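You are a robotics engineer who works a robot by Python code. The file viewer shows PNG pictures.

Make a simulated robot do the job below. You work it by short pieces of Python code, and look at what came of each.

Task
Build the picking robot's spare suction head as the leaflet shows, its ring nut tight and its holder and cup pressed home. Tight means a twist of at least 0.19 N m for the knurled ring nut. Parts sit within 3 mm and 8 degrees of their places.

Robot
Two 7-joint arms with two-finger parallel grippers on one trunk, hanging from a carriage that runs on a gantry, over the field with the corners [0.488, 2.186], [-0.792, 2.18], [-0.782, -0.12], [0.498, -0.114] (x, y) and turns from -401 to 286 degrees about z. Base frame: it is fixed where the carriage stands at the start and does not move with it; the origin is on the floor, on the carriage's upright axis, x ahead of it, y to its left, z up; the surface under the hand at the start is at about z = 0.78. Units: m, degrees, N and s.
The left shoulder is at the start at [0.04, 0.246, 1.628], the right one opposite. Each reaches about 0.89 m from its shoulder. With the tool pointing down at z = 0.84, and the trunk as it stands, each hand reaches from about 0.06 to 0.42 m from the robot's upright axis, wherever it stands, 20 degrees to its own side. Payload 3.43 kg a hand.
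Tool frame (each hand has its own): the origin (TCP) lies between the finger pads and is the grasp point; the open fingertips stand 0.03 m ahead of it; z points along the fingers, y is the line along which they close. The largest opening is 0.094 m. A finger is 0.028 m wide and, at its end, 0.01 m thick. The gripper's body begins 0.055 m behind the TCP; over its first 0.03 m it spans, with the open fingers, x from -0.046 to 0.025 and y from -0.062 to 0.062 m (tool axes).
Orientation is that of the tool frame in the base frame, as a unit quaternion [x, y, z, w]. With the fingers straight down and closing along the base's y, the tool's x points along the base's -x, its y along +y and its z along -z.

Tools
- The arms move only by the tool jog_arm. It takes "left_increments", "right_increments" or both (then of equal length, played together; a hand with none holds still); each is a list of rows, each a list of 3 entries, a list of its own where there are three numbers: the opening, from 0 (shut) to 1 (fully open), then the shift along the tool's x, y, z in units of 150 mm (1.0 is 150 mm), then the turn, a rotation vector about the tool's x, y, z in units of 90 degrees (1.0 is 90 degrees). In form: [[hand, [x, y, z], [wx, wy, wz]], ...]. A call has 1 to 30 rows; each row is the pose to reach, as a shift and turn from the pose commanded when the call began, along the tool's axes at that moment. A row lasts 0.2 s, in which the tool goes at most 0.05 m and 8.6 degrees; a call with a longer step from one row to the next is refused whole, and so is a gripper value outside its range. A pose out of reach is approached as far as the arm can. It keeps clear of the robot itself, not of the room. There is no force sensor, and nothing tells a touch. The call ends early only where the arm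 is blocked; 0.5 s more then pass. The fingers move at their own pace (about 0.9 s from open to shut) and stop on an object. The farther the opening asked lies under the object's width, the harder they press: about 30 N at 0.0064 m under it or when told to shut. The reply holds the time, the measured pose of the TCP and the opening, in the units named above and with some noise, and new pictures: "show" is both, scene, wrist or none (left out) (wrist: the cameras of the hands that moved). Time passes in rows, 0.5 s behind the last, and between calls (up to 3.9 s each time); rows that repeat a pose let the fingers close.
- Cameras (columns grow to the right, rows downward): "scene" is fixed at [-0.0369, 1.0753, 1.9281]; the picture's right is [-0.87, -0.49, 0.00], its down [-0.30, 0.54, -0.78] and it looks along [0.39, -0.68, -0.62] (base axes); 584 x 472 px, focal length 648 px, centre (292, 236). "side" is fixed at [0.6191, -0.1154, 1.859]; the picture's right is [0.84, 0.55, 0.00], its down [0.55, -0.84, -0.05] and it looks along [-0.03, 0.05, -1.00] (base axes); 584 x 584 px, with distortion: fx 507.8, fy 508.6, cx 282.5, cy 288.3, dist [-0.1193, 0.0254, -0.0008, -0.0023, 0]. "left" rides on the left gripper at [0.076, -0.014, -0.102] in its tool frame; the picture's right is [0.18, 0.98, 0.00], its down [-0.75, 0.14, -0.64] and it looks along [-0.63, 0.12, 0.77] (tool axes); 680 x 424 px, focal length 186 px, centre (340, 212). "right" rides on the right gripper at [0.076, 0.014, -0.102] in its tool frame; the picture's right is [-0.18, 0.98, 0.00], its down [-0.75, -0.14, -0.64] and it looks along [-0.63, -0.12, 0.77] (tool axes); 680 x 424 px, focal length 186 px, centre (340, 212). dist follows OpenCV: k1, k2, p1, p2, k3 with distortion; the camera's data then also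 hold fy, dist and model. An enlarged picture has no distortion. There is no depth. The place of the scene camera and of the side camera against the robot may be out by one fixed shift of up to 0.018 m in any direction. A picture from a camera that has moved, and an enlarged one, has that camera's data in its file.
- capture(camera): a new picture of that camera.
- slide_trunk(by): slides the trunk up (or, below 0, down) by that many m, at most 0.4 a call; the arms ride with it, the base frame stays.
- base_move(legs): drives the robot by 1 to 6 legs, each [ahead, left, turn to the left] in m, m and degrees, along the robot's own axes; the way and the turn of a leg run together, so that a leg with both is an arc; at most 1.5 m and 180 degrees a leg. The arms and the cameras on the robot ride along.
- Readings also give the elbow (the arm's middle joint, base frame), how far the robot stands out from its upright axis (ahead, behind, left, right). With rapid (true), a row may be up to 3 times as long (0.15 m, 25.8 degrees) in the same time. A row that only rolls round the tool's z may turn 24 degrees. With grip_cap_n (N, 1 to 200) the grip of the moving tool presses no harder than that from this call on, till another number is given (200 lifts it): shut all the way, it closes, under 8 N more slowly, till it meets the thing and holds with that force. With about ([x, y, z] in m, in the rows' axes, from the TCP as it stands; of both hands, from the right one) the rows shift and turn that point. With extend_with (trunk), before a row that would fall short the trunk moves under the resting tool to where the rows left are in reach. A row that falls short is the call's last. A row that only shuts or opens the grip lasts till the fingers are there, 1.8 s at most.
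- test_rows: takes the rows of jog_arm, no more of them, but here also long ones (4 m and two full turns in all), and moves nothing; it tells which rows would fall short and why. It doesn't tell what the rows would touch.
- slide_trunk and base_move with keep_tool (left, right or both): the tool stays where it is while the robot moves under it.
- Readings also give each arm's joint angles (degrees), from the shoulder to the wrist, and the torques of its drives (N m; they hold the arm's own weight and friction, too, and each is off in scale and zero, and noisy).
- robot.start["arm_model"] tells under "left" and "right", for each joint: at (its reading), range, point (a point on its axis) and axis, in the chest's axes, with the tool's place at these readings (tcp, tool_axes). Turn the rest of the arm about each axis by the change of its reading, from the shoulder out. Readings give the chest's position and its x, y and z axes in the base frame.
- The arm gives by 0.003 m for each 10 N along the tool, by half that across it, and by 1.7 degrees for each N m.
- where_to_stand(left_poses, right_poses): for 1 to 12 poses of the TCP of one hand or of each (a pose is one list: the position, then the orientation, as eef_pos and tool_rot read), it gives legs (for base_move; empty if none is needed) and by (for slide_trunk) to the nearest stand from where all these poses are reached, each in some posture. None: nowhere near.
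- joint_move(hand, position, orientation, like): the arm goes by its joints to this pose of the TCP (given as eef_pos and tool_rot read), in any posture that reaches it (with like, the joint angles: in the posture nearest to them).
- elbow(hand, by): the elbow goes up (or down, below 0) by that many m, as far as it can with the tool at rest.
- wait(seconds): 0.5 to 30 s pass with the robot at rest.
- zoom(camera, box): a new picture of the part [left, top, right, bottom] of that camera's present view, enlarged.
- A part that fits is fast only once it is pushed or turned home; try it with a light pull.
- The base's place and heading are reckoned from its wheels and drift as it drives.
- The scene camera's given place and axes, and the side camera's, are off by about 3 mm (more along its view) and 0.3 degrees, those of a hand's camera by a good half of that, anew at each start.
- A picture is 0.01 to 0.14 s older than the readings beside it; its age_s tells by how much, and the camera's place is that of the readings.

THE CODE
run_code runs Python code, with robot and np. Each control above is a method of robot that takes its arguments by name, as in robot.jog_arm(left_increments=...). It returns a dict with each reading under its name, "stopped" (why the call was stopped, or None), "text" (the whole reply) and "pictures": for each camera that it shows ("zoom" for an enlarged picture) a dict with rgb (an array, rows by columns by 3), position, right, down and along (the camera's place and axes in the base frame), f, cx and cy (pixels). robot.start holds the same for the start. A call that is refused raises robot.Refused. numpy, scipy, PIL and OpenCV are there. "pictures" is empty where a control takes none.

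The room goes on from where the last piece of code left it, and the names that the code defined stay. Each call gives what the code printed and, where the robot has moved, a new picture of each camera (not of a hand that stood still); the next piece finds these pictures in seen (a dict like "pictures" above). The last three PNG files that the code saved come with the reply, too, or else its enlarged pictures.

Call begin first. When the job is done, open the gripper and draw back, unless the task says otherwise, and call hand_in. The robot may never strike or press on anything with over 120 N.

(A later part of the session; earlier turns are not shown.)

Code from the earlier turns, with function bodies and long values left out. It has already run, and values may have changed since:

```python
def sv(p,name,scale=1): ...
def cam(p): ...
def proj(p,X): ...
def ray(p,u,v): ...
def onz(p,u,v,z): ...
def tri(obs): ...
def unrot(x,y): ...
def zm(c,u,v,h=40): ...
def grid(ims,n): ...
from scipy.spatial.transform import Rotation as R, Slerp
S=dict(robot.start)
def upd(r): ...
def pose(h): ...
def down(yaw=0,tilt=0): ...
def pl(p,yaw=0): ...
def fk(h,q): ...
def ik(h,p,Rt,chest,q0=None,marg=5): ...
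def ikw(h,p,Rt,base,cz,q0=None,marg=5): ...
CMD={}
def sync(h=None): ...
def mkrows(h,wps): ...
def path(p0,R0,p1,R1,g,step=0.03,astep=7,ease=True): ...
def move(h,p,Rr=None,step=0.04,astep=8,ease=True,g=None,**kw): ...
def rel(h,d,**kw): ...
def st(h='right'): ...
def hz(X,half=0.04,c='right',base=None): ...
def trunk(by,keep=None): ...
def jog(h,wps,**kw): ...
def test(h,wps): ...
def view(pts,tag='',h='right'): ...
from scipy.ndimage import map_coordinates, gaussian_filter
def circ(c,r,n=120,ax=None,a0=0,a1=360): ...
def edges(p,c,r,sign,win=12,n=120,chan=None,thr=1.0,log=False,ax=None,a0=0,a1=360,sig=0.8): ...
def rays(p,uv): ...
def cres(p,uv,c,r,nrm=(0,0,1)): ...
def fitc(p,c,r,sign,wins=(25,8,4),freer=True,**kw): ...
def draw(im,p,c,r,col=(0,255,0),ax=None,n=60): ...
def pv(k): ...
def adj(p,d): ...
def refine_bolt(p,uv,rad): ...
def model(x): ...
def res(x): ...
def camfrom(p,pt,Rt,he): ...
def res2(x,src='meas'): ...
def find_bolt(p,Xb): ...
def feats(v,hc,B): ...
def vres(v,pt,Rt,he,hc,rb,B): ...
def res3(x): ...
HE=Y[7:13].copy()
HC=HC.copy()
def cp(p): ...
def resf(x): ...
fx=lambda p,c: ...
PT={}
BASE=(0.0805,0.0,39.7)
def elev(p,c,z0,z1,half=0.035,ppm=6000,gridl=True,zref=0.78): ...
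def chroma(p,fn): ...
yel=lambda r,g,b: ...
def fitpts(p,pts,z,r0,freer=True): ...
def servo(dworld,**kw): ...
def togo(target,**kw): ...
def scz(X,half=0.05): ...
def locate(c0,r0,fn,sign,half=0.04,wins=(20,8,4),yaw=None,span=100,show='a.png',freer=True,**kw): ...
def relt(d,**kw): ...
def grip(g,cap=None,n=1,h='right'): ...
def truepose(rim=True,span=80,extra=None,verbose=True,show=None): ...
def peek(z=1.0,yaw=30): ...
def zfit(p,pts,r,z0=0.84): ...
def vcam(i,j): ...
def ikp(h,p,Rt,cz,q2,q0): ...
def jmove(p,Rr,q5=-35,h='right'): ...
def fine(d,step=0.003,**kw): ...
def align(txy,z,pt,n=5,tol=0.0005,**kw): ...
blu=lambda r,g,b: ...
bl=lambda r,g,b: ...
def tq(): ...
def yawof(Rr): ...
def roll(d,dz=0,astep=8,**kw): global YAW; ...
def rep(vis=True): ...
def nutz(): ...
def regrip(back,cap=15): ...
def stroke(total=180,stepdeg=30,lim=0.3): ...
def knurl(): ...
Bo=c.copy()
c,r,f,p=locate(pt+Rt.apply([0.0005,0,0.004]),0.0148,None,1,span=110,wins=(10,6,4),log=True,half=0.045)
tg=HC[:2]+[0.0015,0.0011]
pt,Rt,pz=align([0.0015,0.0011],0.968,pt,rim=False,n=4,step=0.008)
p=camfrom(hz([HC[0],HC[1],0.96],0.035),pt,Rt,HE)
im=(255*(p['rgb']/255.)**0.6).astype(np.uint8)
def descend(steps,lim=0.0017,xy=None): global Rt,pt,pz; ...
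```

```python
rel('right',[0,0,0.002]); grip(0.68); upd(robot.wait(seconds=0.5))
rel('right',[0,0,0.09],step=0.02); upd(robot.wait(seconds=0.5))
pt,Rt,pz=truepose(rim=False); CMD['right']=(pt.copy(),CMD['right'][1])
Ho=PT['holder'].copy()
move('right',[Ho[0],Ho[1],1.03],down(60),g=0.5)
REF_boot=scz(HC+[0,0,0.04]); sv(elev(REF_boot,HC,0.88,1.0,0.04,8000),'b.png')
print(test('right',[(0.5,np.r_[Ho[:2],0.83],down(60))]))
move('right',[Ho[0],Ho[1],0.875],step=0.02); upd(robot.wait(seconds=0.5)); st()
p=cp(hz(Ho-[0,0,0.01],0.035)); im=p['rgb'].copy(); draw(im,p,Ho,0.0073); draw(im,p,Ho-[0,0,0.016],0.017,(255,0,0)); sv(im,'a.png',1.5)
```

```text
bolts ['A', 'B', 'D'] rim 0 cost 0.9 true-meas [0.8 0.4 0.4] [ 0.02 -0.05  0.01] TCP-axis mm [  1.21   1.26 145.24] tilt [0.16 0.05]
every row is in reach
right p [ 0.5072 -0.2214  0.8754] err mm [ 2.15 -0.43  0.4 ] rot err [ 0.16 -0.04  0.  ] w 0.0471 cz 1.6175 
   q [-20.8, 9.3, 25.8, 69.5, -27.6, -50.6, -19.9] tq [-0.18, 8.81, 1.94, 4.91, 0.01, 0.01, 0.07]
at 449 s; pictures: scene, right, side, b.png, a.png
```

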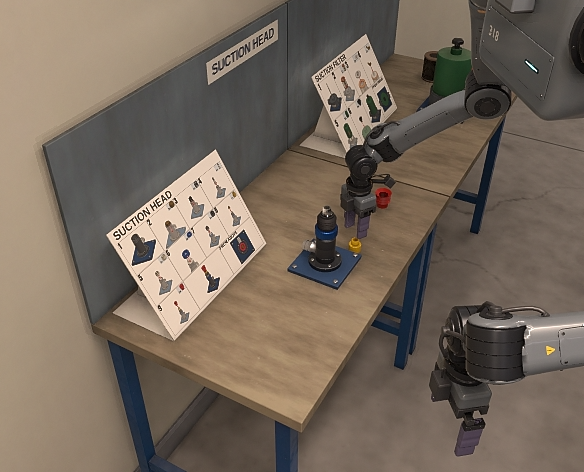

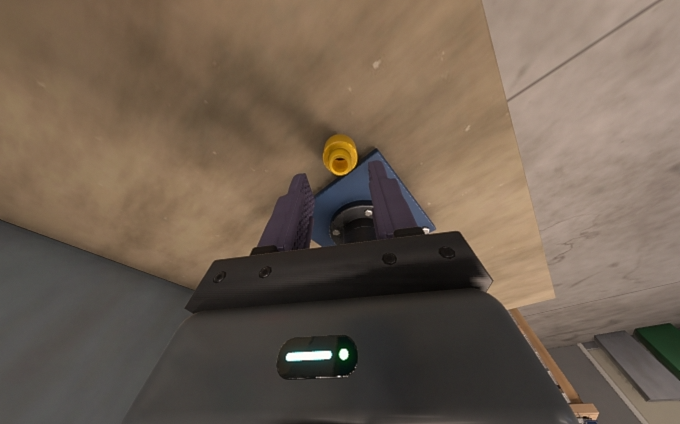

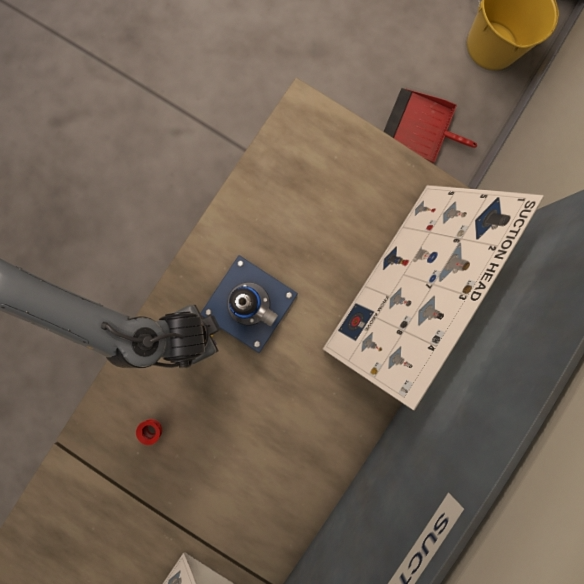

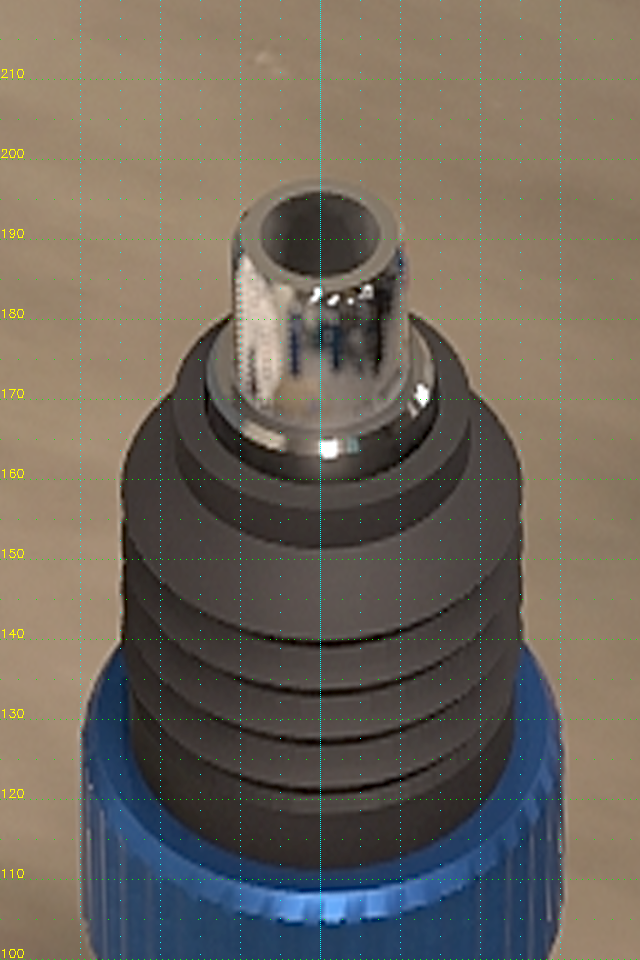

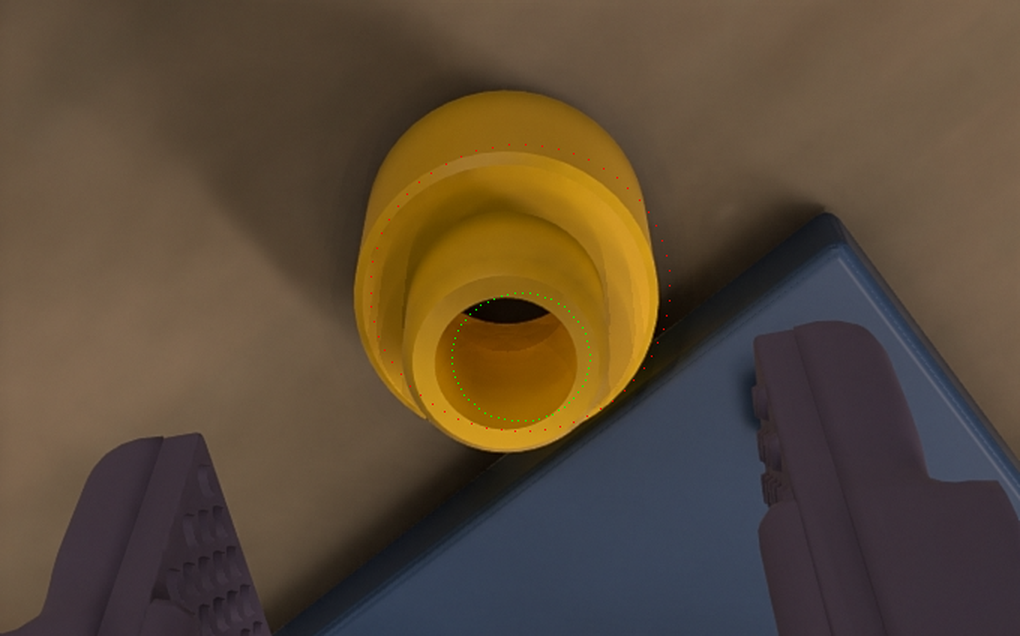

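```python
c,r=fitpts(p,np.array([(436,363),(577,363),(506,297),(506,430)])/1.5,0.816,0.0074); print(c,r); Ho=c.copy()
togo([c[0],c[1],0.852],step=0.012); upd(robot.wait(seconds=0.5))
c,r,f,p=locate(Ho,0.0074,None,1,span=180,wins=(14,6,4),half=0.03,show=None,chan=(0,1,0))
assert f>0.7 and np.linalg.norm(c-Ho)<0.003
togo([c[0],c[1],0.833],step=0.008); upd(robot.wait(seconds=0.5)); st()
c,r,f,p=locate(c,0.0074,None,1,span=180,wins=(14,6,4),half=0.03,chan=(0,1,0))
sv(elev(scz(Ho),Ho,0.76,0.87,0.05,8000),'b.png')
```

```text
[ 0.50647279 -0.22167536  0.816     ] 0.007526656485223409
centre [ 0.5056 -0.2218  0.816 ] r 0.00755 inl 1.0 120 in tool mm [-1.03 -0.53 34.4 ]
right p [ 0.5055 -0.2209  0.8347] err mm [ 0.17 -0.37  0.5 ] rot err [ 0.16 -0.04  0.  ] w 0.0471 cz 1.6175 
   q [-15.5, 11.4, 22.0, 56.2, -22.5, -43.2, -23.3] tq [0.63, 10.32, 1.7, 4.41, 0.01, 0.02, 0.03]
centre [ 0.5056 -0.221   0.816 ] r 0.0076 inl 0.98 117 in tool mm [ 0.12 -0.17 18.7 ]
at 452 s; pictures: scene, right, side, a.png, b.png
```

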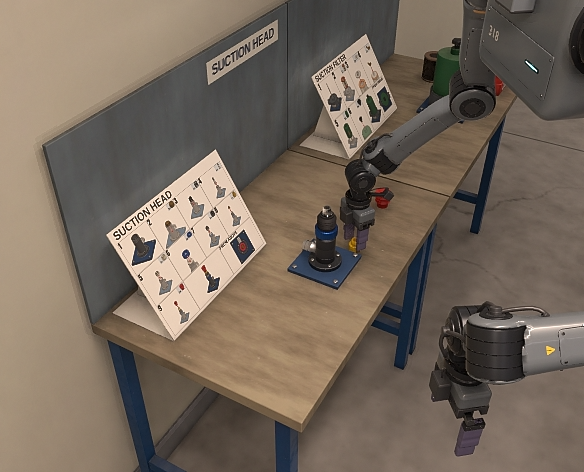

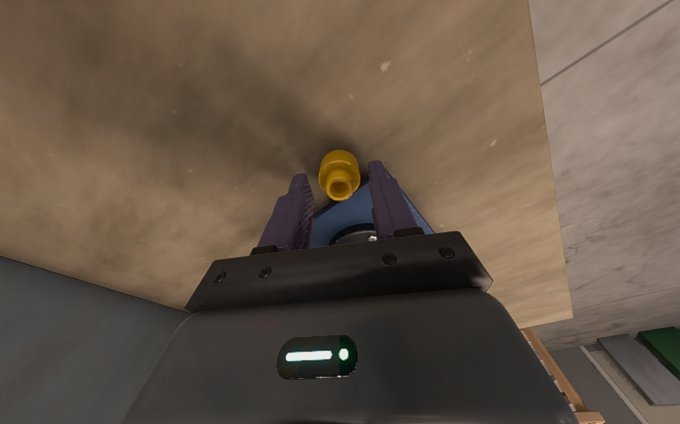

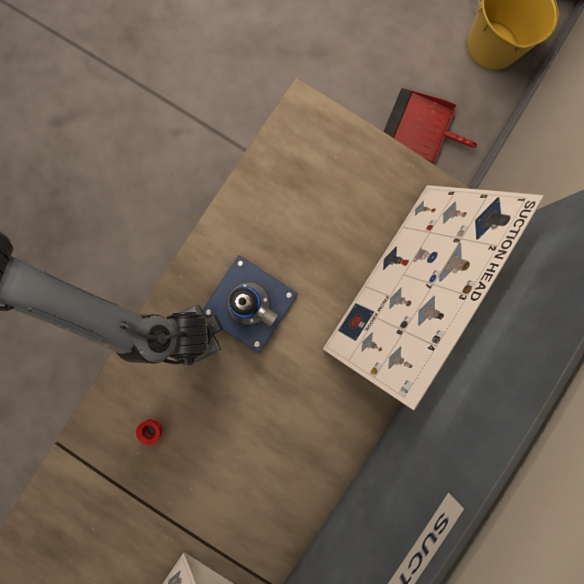

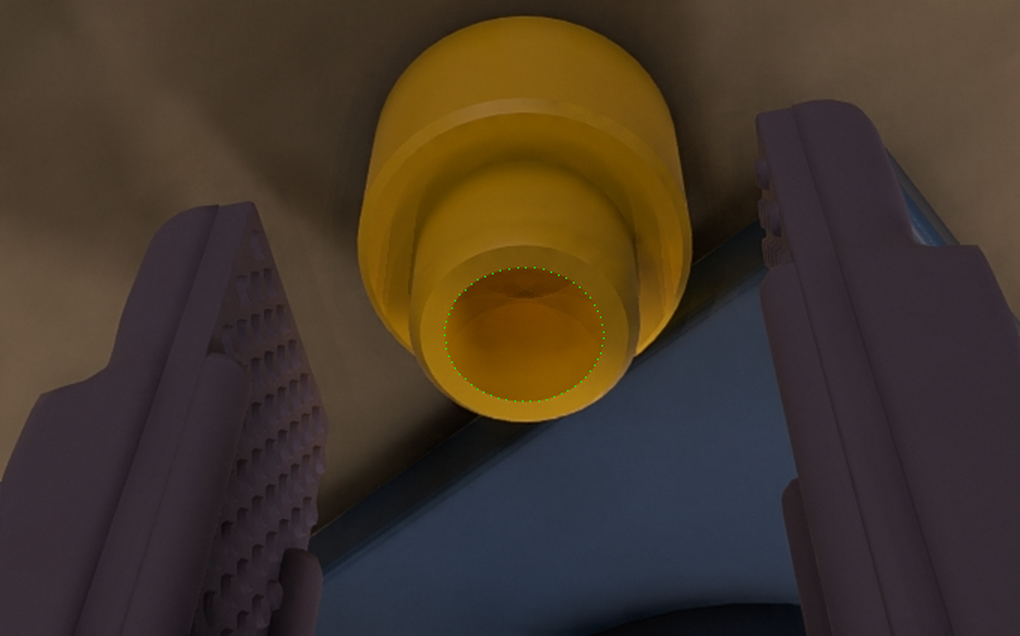

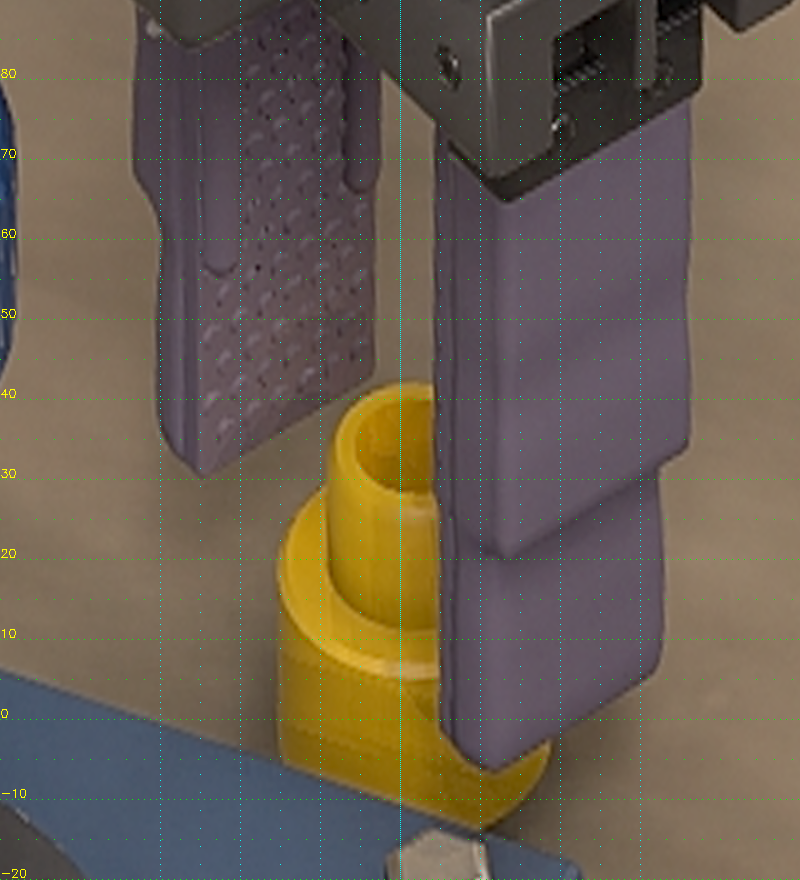

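```python
rel('right',[0,0,-0.0006])
print(grip(0,25)); upd(robot.wait(seconds=0.7)); st()
assert 0.017<S['right_grip_width']<0.024
rel('right',[0,0,0.015],step=0.008); move('right',[CMD['right'][0][0],CMD['right'][0][1],1.05],step=0.03)
move('right',[HC[0],HC[1],1.05],down(30),step=0.025); togo([HC[0],HC[1],1.034],step=0.008); upd(robot.wait(seconds=0.5)); st()
pt,Rt=pose('right'); c,r,f,p=locate(pt+Rt.apply([0.0,0,0.017]),0.0075,None,1,span=180,wins=(14,6,4),half=0.04,chan=(0,1,0))
pt,Rt,pz=truepose(rim=False)
sv(elev(scz(HC+[0,0,0.08]),HC,0.92,1.04,0.04,8000),'b.png')
```

```text
0.0208
right p [ 0.5063 -0.2209  0.8326] err mm [ 0.97 -0.37 -1.  ] rot err [ 0.31 -0.08  0.  ] w 0.0208 cz 1.6175 
   q [-15.3, 11.4, 21.9, 55.8, -22.5, -43.0, -23.4] tq [0.76, 10.0, 1.63, 4.2, 0.04, -0.01, 0.03]
right p [ 0.5488 -0.1226  1.0318] err mm [-1.25 -0.54 -0.6 ] rot err [ 0.03 -0.11  0.13] w 0.0208 cz 1.6177 
   q [-14.2, -5.5, 36.8, 100.3, -44.0, -83.8, 16.6] tq [2.41, 4.68, 0.38, 6.56, 0.0, -0.01, 0.04]
centre [ 0.5483 -0.123   1.0148] r 0.00753 inl 0.88 87 in tool mm [ 0.64 -0.13 17.  ]
bolts ['A', 'B', 'D'] rim 0 cost 0.8 true-meas [-0.4  0.6  0.4] [0.04 0.03 0.03] TCP-axis mm [  0.46   1.75 132.1 ] tilt [0.08 0.07]
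at 462 s; pictures: scene, right, side, a.png, b.png
```

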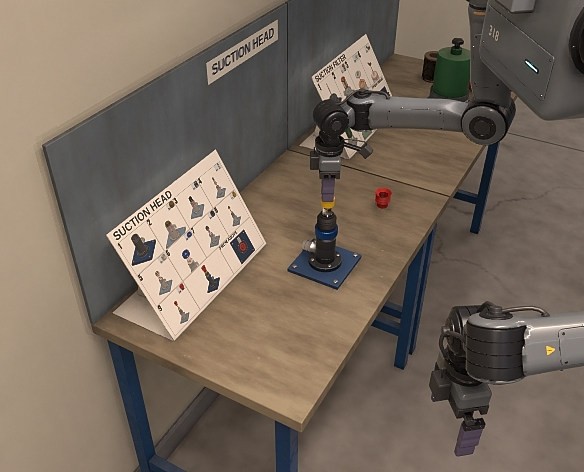

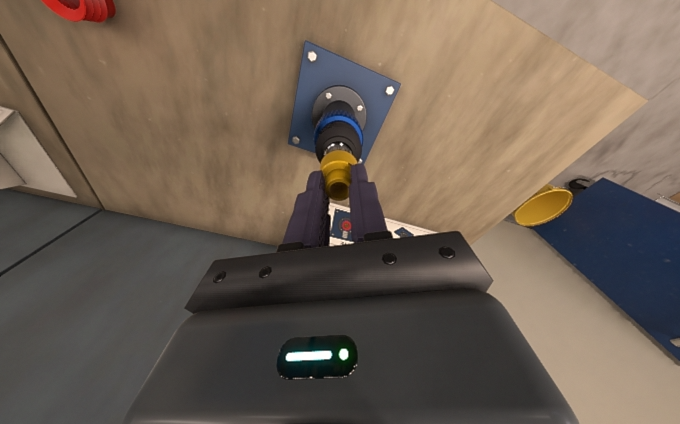

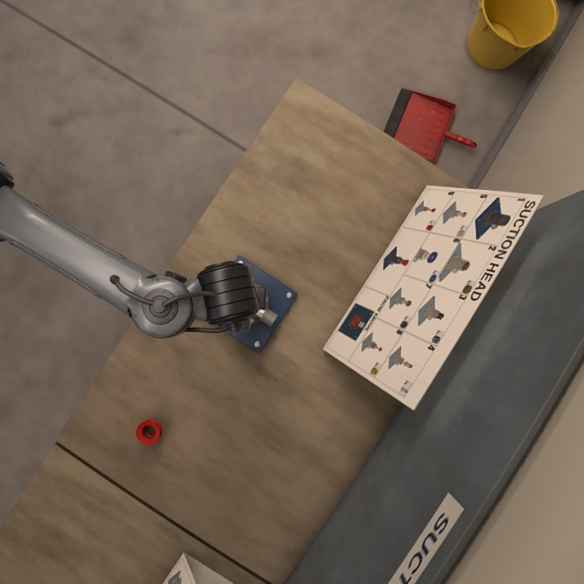

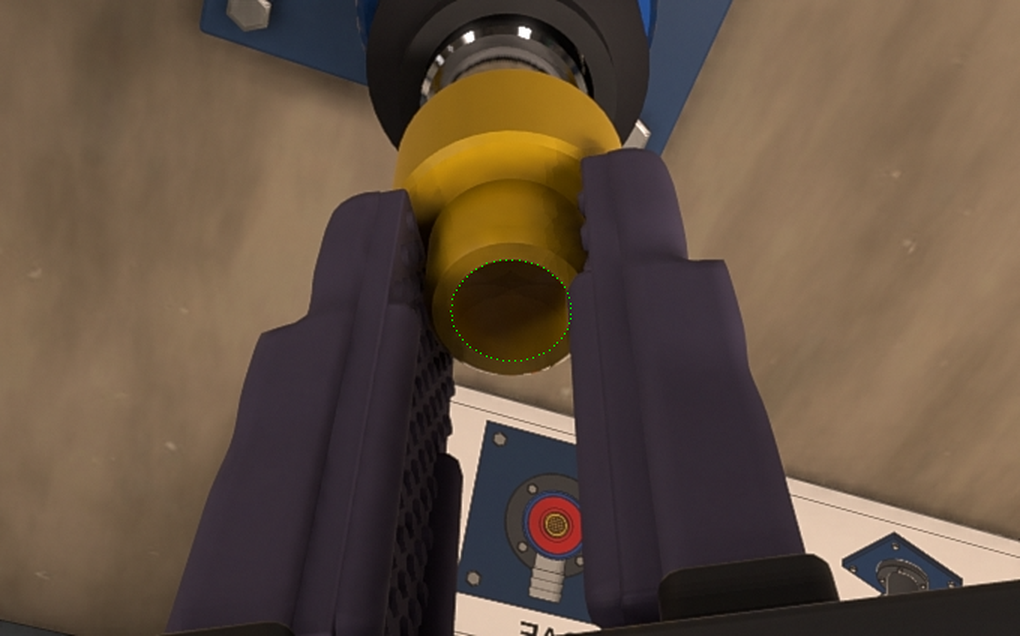

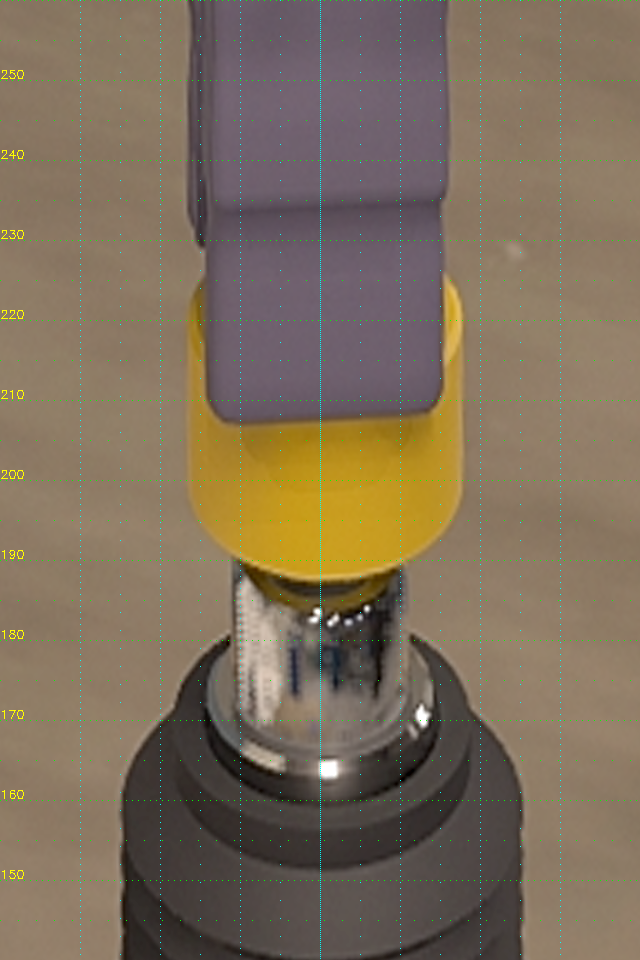

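```python
pt,Rt,pz=align([0.0016,0.0008],1.0255,pt,rim=False,n=4,tol=0.0004)
e0=elev(scz(HC+[0,0,0.08]),HC,0.92,1.04,0.04,8000)
descend([0.002]*10,lim=0.003,xy=np.array([0.0016,0.0008]))
sv(grid([e0,elev(scz(HC+[0,0,0.08]),HC,0.92,1.04,0.04,8000)],2),'b.png'); sv(hz([HC[0],HC[1],0.975],0.04),'a.png',1.5)
```

```text
bolts ['A', 'B', 'D'] rim 0 cost 1.6 true-meas [1.  1.  0.4] [ 0.06 -0.04  0.01] TCP-axis mm [  2.41  -0.47 125.74] tilt [0.15 0.09]
   true-cmd [-0.62 -1.43  0.05]
bolts ['A', 'B', 'D'] rim 0 cost 0.6 true-meas [0.3 0.1 0.6] [ 0.01 -0.01  0.02] TCP-axis mm [  2.05   0.55 124.49] tilt [0.12 0.04]
   true-cmd [-0.34 -1.42 -0.9 ]
bolts ['A', 'B', 'D'] rim 0 cost 0.7 true-meas [-0.6  0.6 -0. ] [0.04 0.05 0.  ] TCP-axis mm [  1.63   1.33 125.7 ] tilt [0.07 0.07]
   true-cmd [-0.4  -0.84 -0.65]
bolts ['A', 'B', 'D'] rim 0 cost 1.2 true-meas [-0.6  0.6 -0.2] [0.04 0.04 0.03] TCP-axis mm [  1.73   1.3  125.53] tilt [0.07 0.07]
   true-cmd [-0.28 -0.45 -0.57]
[1.6 1.4] 1.0228 lag -0.7 [2.49 4.93 0.4  6.51 0.01 0.01 0.04] 0.0208
[1.5 1.2] 1.0208 lag -0.8 [2.38 5.23 0.49 6.55 0.01 0.01 0.03] 0.0208
[2.7 1.8] 1.0186 lag -1.0 [2.35 5.9  0.48 6.46 0.03 0.05 0.04] 0.0208
[1.5 1.3] 1.0177 lag 0.1 [2.48 5.29 0.58 6.48 0.   0.02 0.01] 0.0208
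[1.1 0.5] 1.0145 lag -1.1 [ 2.23  5.39  0.5   6.44  0.03 -0.08  0.03] 0.0208
[1.4 0.4] 1.0131 lag -0.5 [ 2.21  5.6   0.84  6.42  0.   -0.07  0.01] 0.0208
[0.9 1. ] 1.0108 lag -0.7 [ 2.4   5.32  0.73  6.38 -0.01 -0.02  0.04] 0.0208
[1.4 0.2] 1.009 lag -0.6 [1.94 6.3  0.65 6.47 0.04 0.04 0.08] 0.0208
[ 1.7 -0.2] 1.0073 lag -0.3 [ 2.28  5.55  1.01  6.03  0.05  0.15 -0.01] 0.0208
[ 2.1 -0.1] 1.0074 lag 1.8 [ 2.04  5.01  1.03  5.06  0.09  0.28 -0.02] 0.0208
at 478 s; pictures: scene, right, side, b.png, a.png
```

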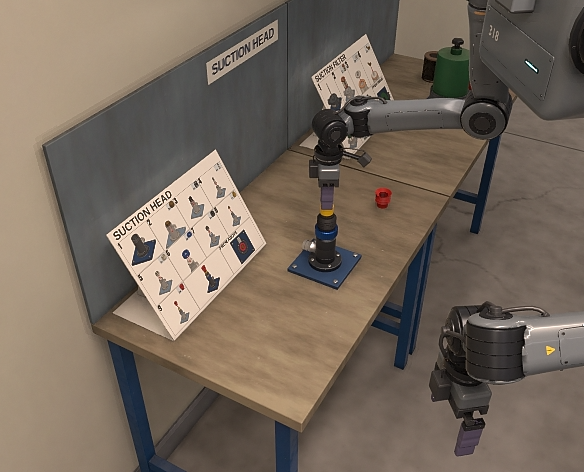

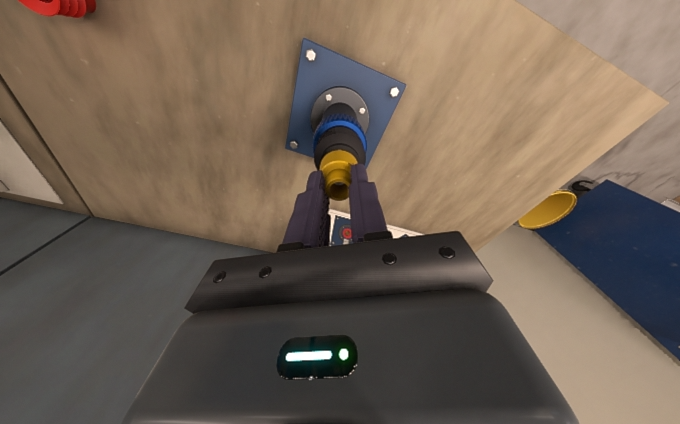

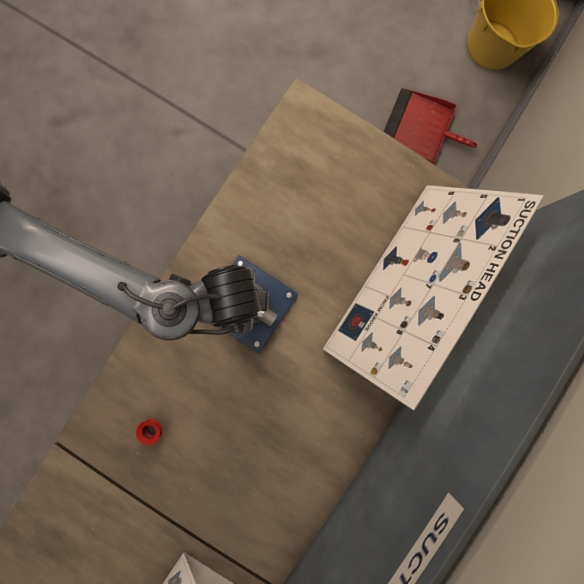

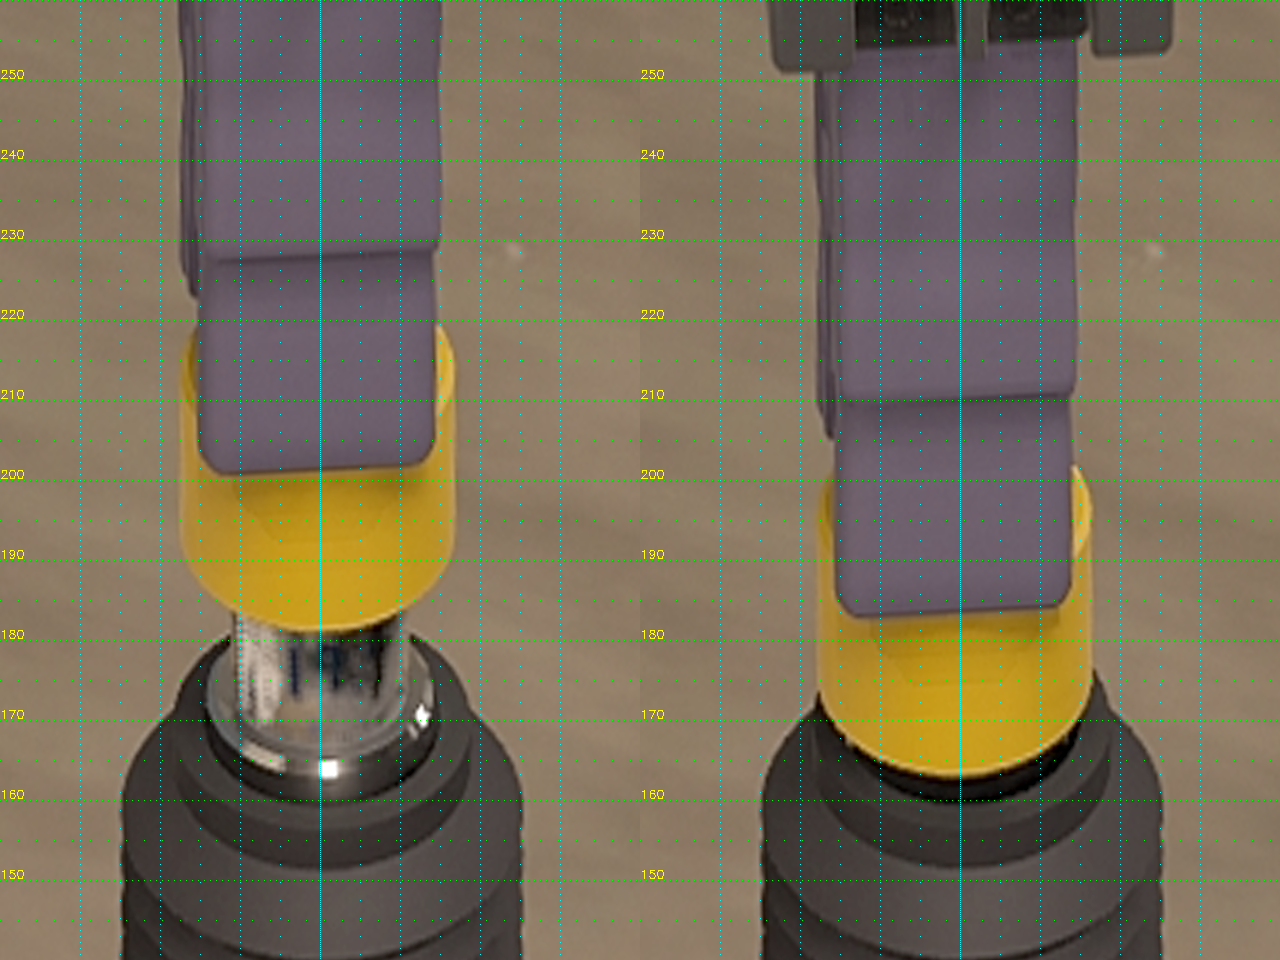

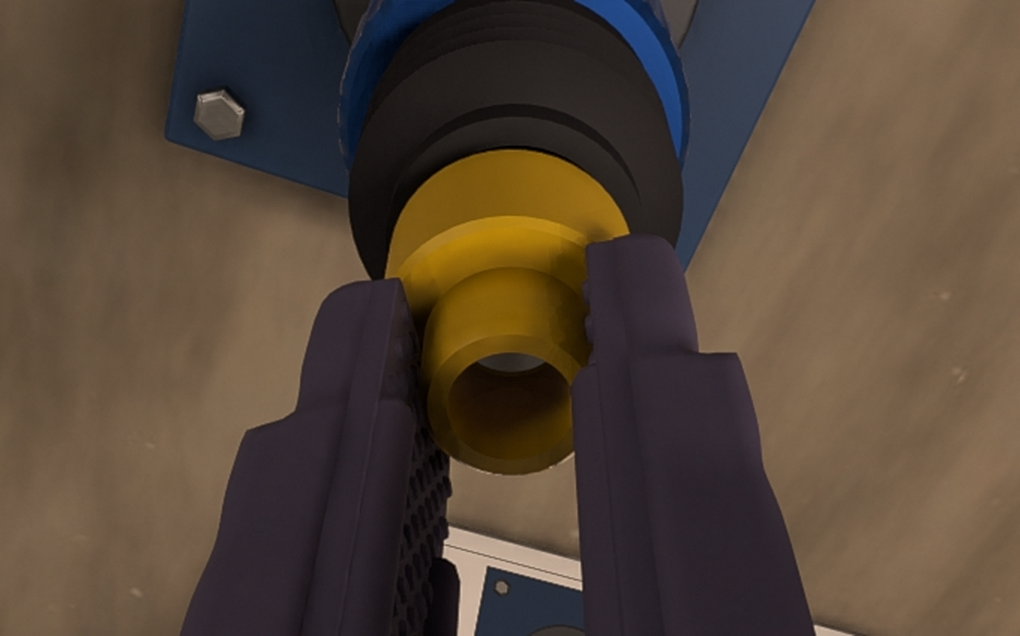

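```python
def yedge(z0=0.935,z1=0.975,fn=lambda c:c[:,0]-c[:,2]):
    q=scz(HC+[0,0,0.07],0.04); im=elev(q,HC,z0,z1,0.04,10000,False).astype(float)
    col=im[:,385:415].mean(1); b=gaussian_filter(fn(col),2); d=np.gradient(b); zz=z1-np.arange(len(b))/10000
    return round((zz[np.argmin(d)]-0.78)*1000,2)
print('edge',yedge(0.935,0.955))
Zfree=pt[2]-CMD['right'][0][2]-0.0023
for i in range(5):
    rel('right',[0,0,-0.002],step=0.002); upd(robot.wait(seconds=0.5)); pt,Rt,pz=truepose(rim=False,verbose=False)
    print(((pt-HC)[:2]*1000).round(1),round(pt[2],4),'lag',round((pt[2]-CMD['right'][0][2]-Zfree)*1000,1),tq(),'edge',yedge(0.935,0.955))
sv(elev(scz(HC+[0,0,0.08]),HC,0.92,1.04,0.04,8000),'b.png'); sv(hz([HC[0],HC[1],0.975],0.04),'a.png',1.5)
```

```text
edge 163.1
[2.7 0.4] 1.0073 lag 4.2 [1.48 5.2  0.73 4.31 0.21 0.73 0.  ] edge 163.2
[3.3 0.9] 1.0074 lag 6.3 [0.89 4.57 0.19 3.15 0.31 1.08 0.03] edge 163.2
[2.5 1. ] 1.0073 lag 8.1 [-0.18  3.65  0.51  1.83  0.28  0.79 -0.01] edge 163.2
[2.8 0.7] 1.0073 lag 10.2 [-0.27  5.41  0.73  1.33  0.64  1.21  0.04] edge 163.2
[3.3 1.1] 1.0071 lag 12.0 [ 0.43  3.45  0.87  0.34  0.6   1.85 -0.02] edge 163.2
at 483 s; pictures: scene, side, b.png, a.png
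```

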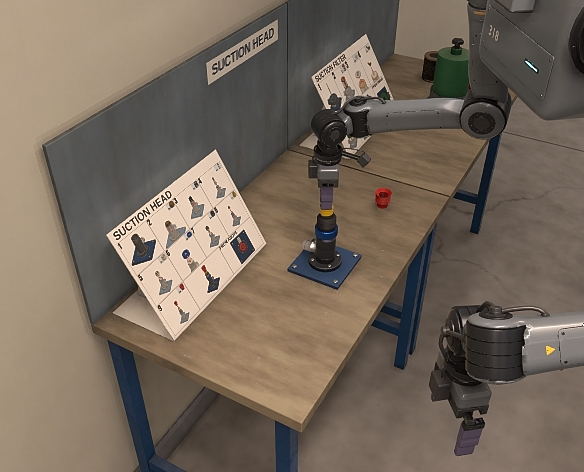

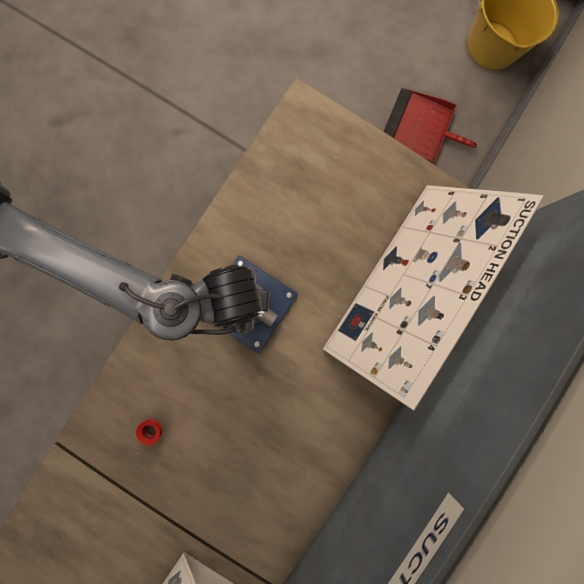

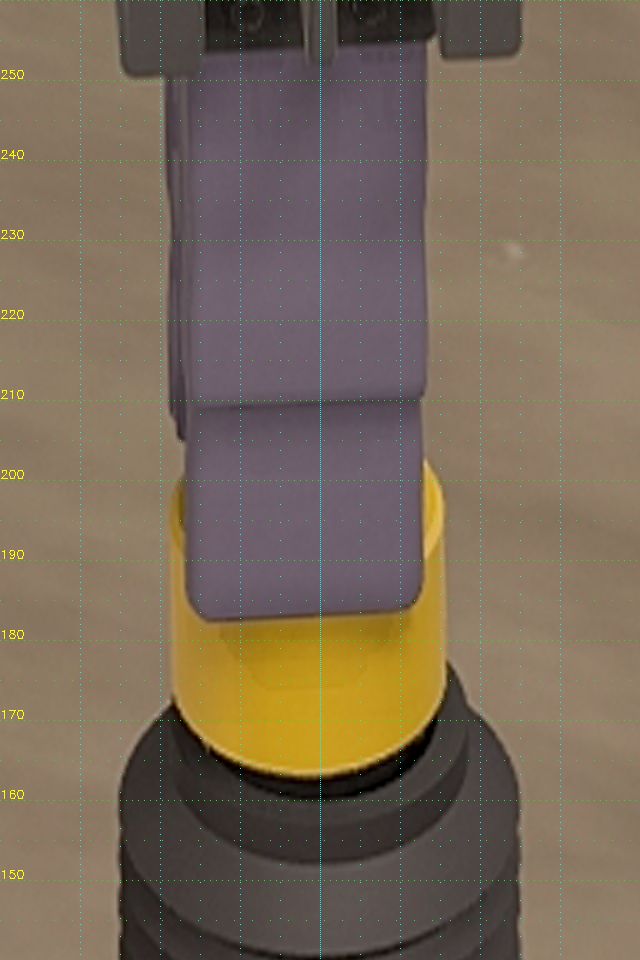

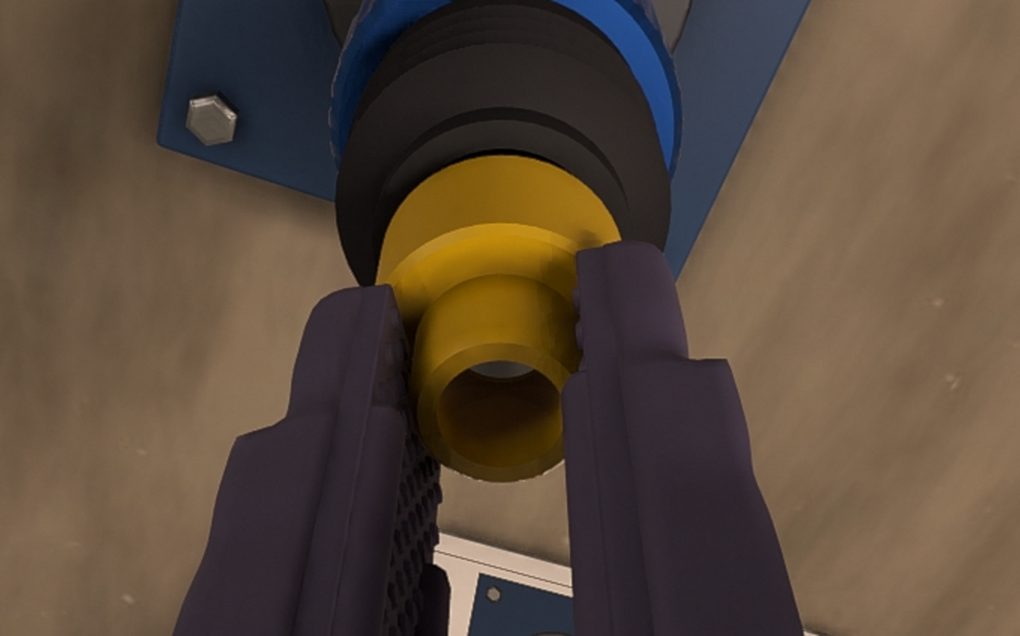

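```python
def force(t,t0,q=None):
    q=np.array(S['right_joint angles'] if q is None else q); J=np.zeros((6,7)); x0,R0,_=fk('right',q)
    for i in range(7):
        dq=q.copy();dq[i]+=0.05;x,Rm,_=fk('right',dq);J[:3,i]=(x-x0)/np.radians(0.05);J[3:,i]=R.from_matrix(Rm@R0.T).as_rotvec()/np.radians(0.05)
    w=1/np.array([.5,.7,.3,.3,.1,.15,.05]); A=np.vstack([J.T*w[:,None],np.c_[np.zeros((3,3)),np.eye(3)/0.15]])
    F=np.linalg.lstsq(A,np.r_[(np.array(t)-t0)*w,0,0,0],rcond=None)[0]
    return R.from_euler('z',BASE[2],degrees=True).apply(F[:3]).round(1)
T0=np.array([2.25,5.6,0.72,6.42,0.01,0.0,0.03]); print('force by the hand',force(tq(),T0))
rel('right',[0,0,0.010],step=0.003); upd(robot.wait(seconds=0.5))
for i in range(7):
    pt,Rt,pz=truepose(rim=False,verbose=False)
    print(((pt-HC)[:2]*1000).round(1),round(pt[2],4),'lag',round((pt[2]-CMD['right'][0][2]-Zfree)*1000,1),force(tq(),T0),'edge',yedge(0.935,0.96))
    if pt[2]-CMD['right'][0][2]-Zfree<-0.0018 or i==6: break
    rel('right',[0,0,0.0015],step=0.002); upd(robot.wait(seconds=0.5))
sv(elev(scz(HC+[0,0,0.08]),HC,0.92,1.04,0.04,8000),'b.png'); sv(hz([HC[0],HC[1],0.975],0.04),'a.png',1.5)
```

```text
force by the hand [  9.6   1.5 -27.3]
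[2.9 0.7] 1.0073 lag 2.2 [ 1.7  0.3 -4.6] edge 163.2
[2.9 0.9] 1.007 lag 0.4 [ 0.3  0.6 -1.9] edge 162.6
[2.3 1.4] 1.008 lag -0.1 [0.6 0.3 0.2] edge 163.2
[1.7 0.8] 1.0083 lag -1.4 [0.8 0.7 3.9] edge 163.4
[1.7 1.3] 1.0082 lag -2.9 [-0.8  0.1  7.5] edge 163.4
at 490 s; pictures: scene, side, b.png, a.png
```

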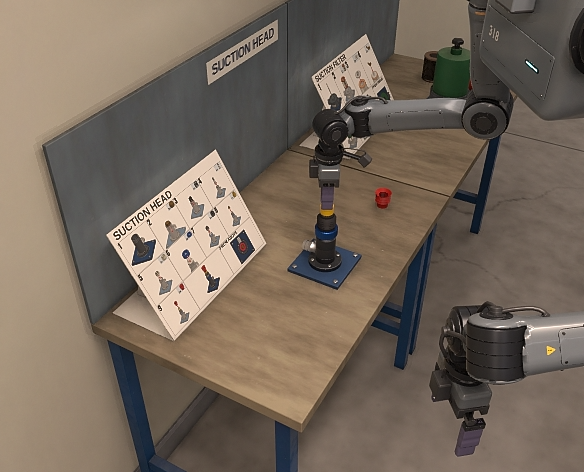

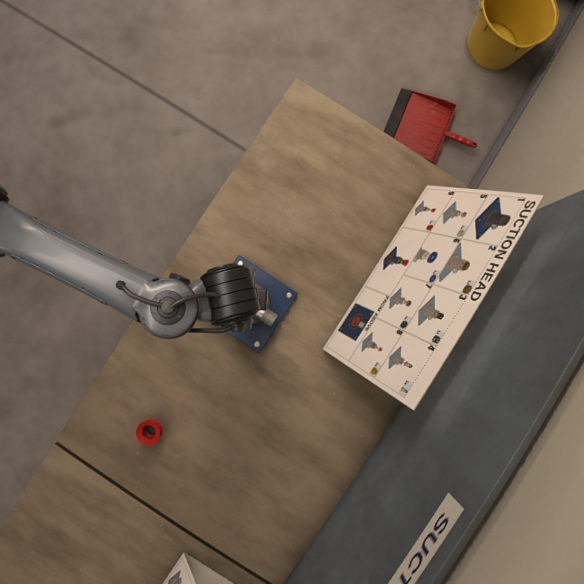

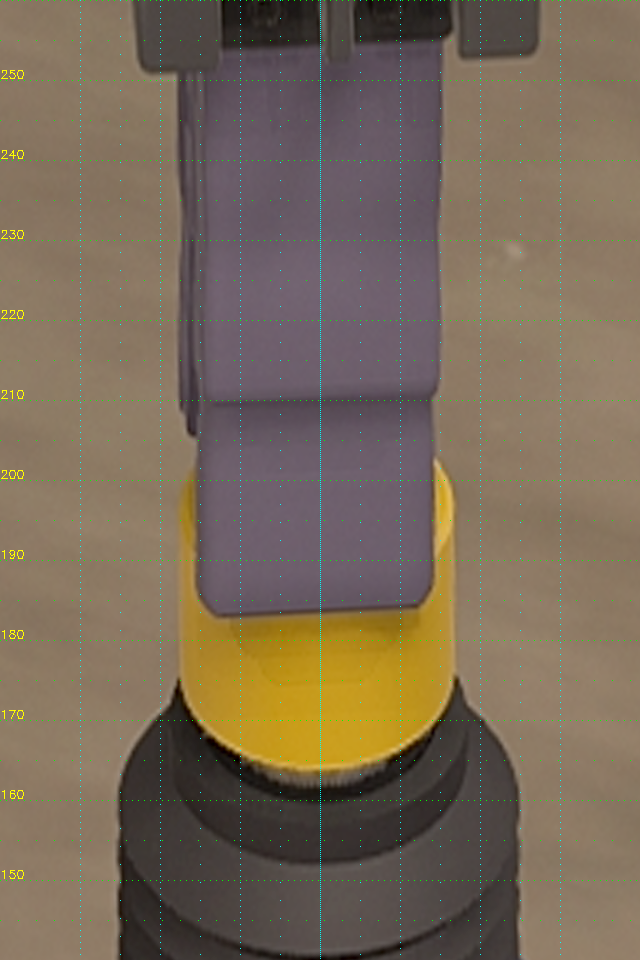

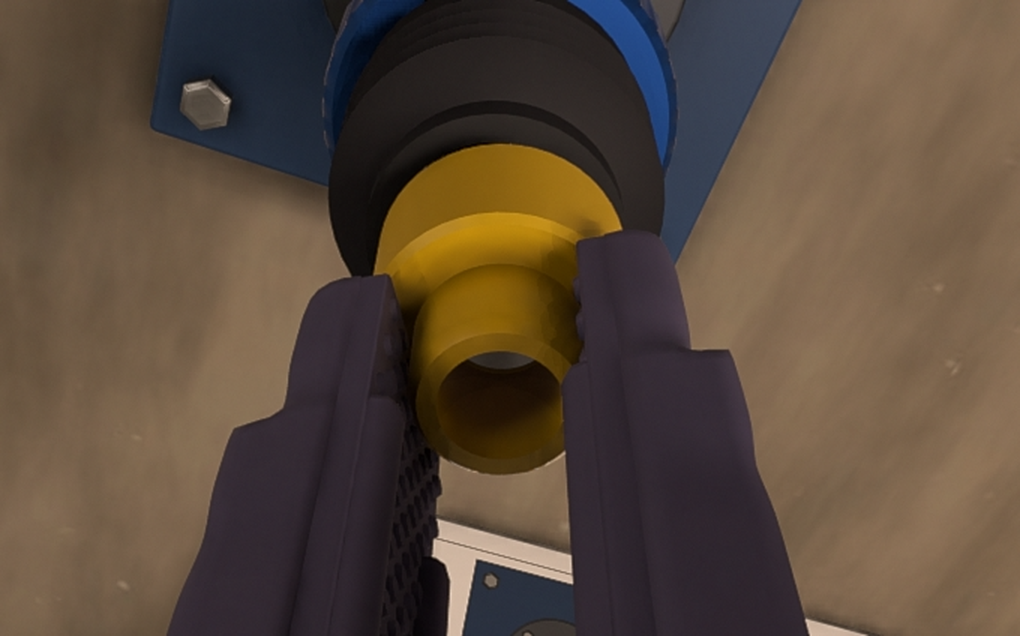

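```python
rel('right',[-0.0005,0,-0.009],step=0.002); upd(robot.wait(seconds=0.5)); print(force(tq(),T0),yedge(0.935,0.96))
rel('right',[0,0,0.0055],step=0.002); grip(0.45); upd(robot.wait(seconds=0.5))
rel('right',[0,0,0.055],step=0.015); upd(robot.wait(seconds=0.5))
pt,Rt,pz=truepose(rim=False); CMD['right']=(pt.copy(),CMD['right'][1]); sv(camfrom(hz([HC[0],HC[1],0.98],0.035),pt,Rt,HE),'c.png',1.5)
ph=camfrom(hz([HC[0],HC[1],0.98],0.035),pt,Rt,HE); c,r,e,f=fitc(ph,[HC[0],HC[1],0.9905],0.0075,1,wins=(14,6,4),chan=(0,1,0)); print('holder top',(c-HC)*1000,r,f)
Cu=PT['cup'].copy()
move('right',[Cu[0],Cu[1],1.04],down(0),g=0.8); trunk(-0.10)
REF_holder=scz(HC+[0,0,0.06]); sv(elev(REF_holder,HC,0.90,1.02,0.04,8000),'b.png')
print(test('right',[(0.8,np.r_[Cu[:2],0.825],down(0))]))
move('right',[Cu[0],Cu[1],0.885],step=0.02); upd(robot.wait(seconds=0.5)); st()
red=lambda r,g,b:200*(r-g)/(r+g)
c,r,f,p=locate(Cu,0.025,red,-1,span=100,half=0.04)
```

```text
[ 3.3  1.3 -9.4] 162.7
bolts ['A', 'B', 'D'] rim 0 cost 1.1 true-meas [0.3 0.3 0.9] [ 0.02 -0.02 -0.06] TCP-axis mm [  1.8    1.14 162.15] tilt [0.13 0.05]
holder top [ 0.81946537  0.29974284 90.44619485] 0.007511311258291615 1.0
every row is in reach
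right p [ 0.525  -0.4581  0.8834] err mm [ 1.88  0.72 -1.6 ] rot err [ 0.34 -0.23  0.  ] w 0.0749 cz 1.5181 
   q [-9.9, 6.5, 84.9, 71.3, -40.5, -73.2, -5.7] tq [-1.52, 15.31, 1.31, 6.22, -0.03, -0.04, 0.01]
centre [ 0.5244 -0.4563  0.8259] r 0.02515 inl 1.0 120 in tool mm [ 0.85  1.5  57.47]
at 503 s; pictures: scene, right, left, side, c.png, b.png, a.png
```

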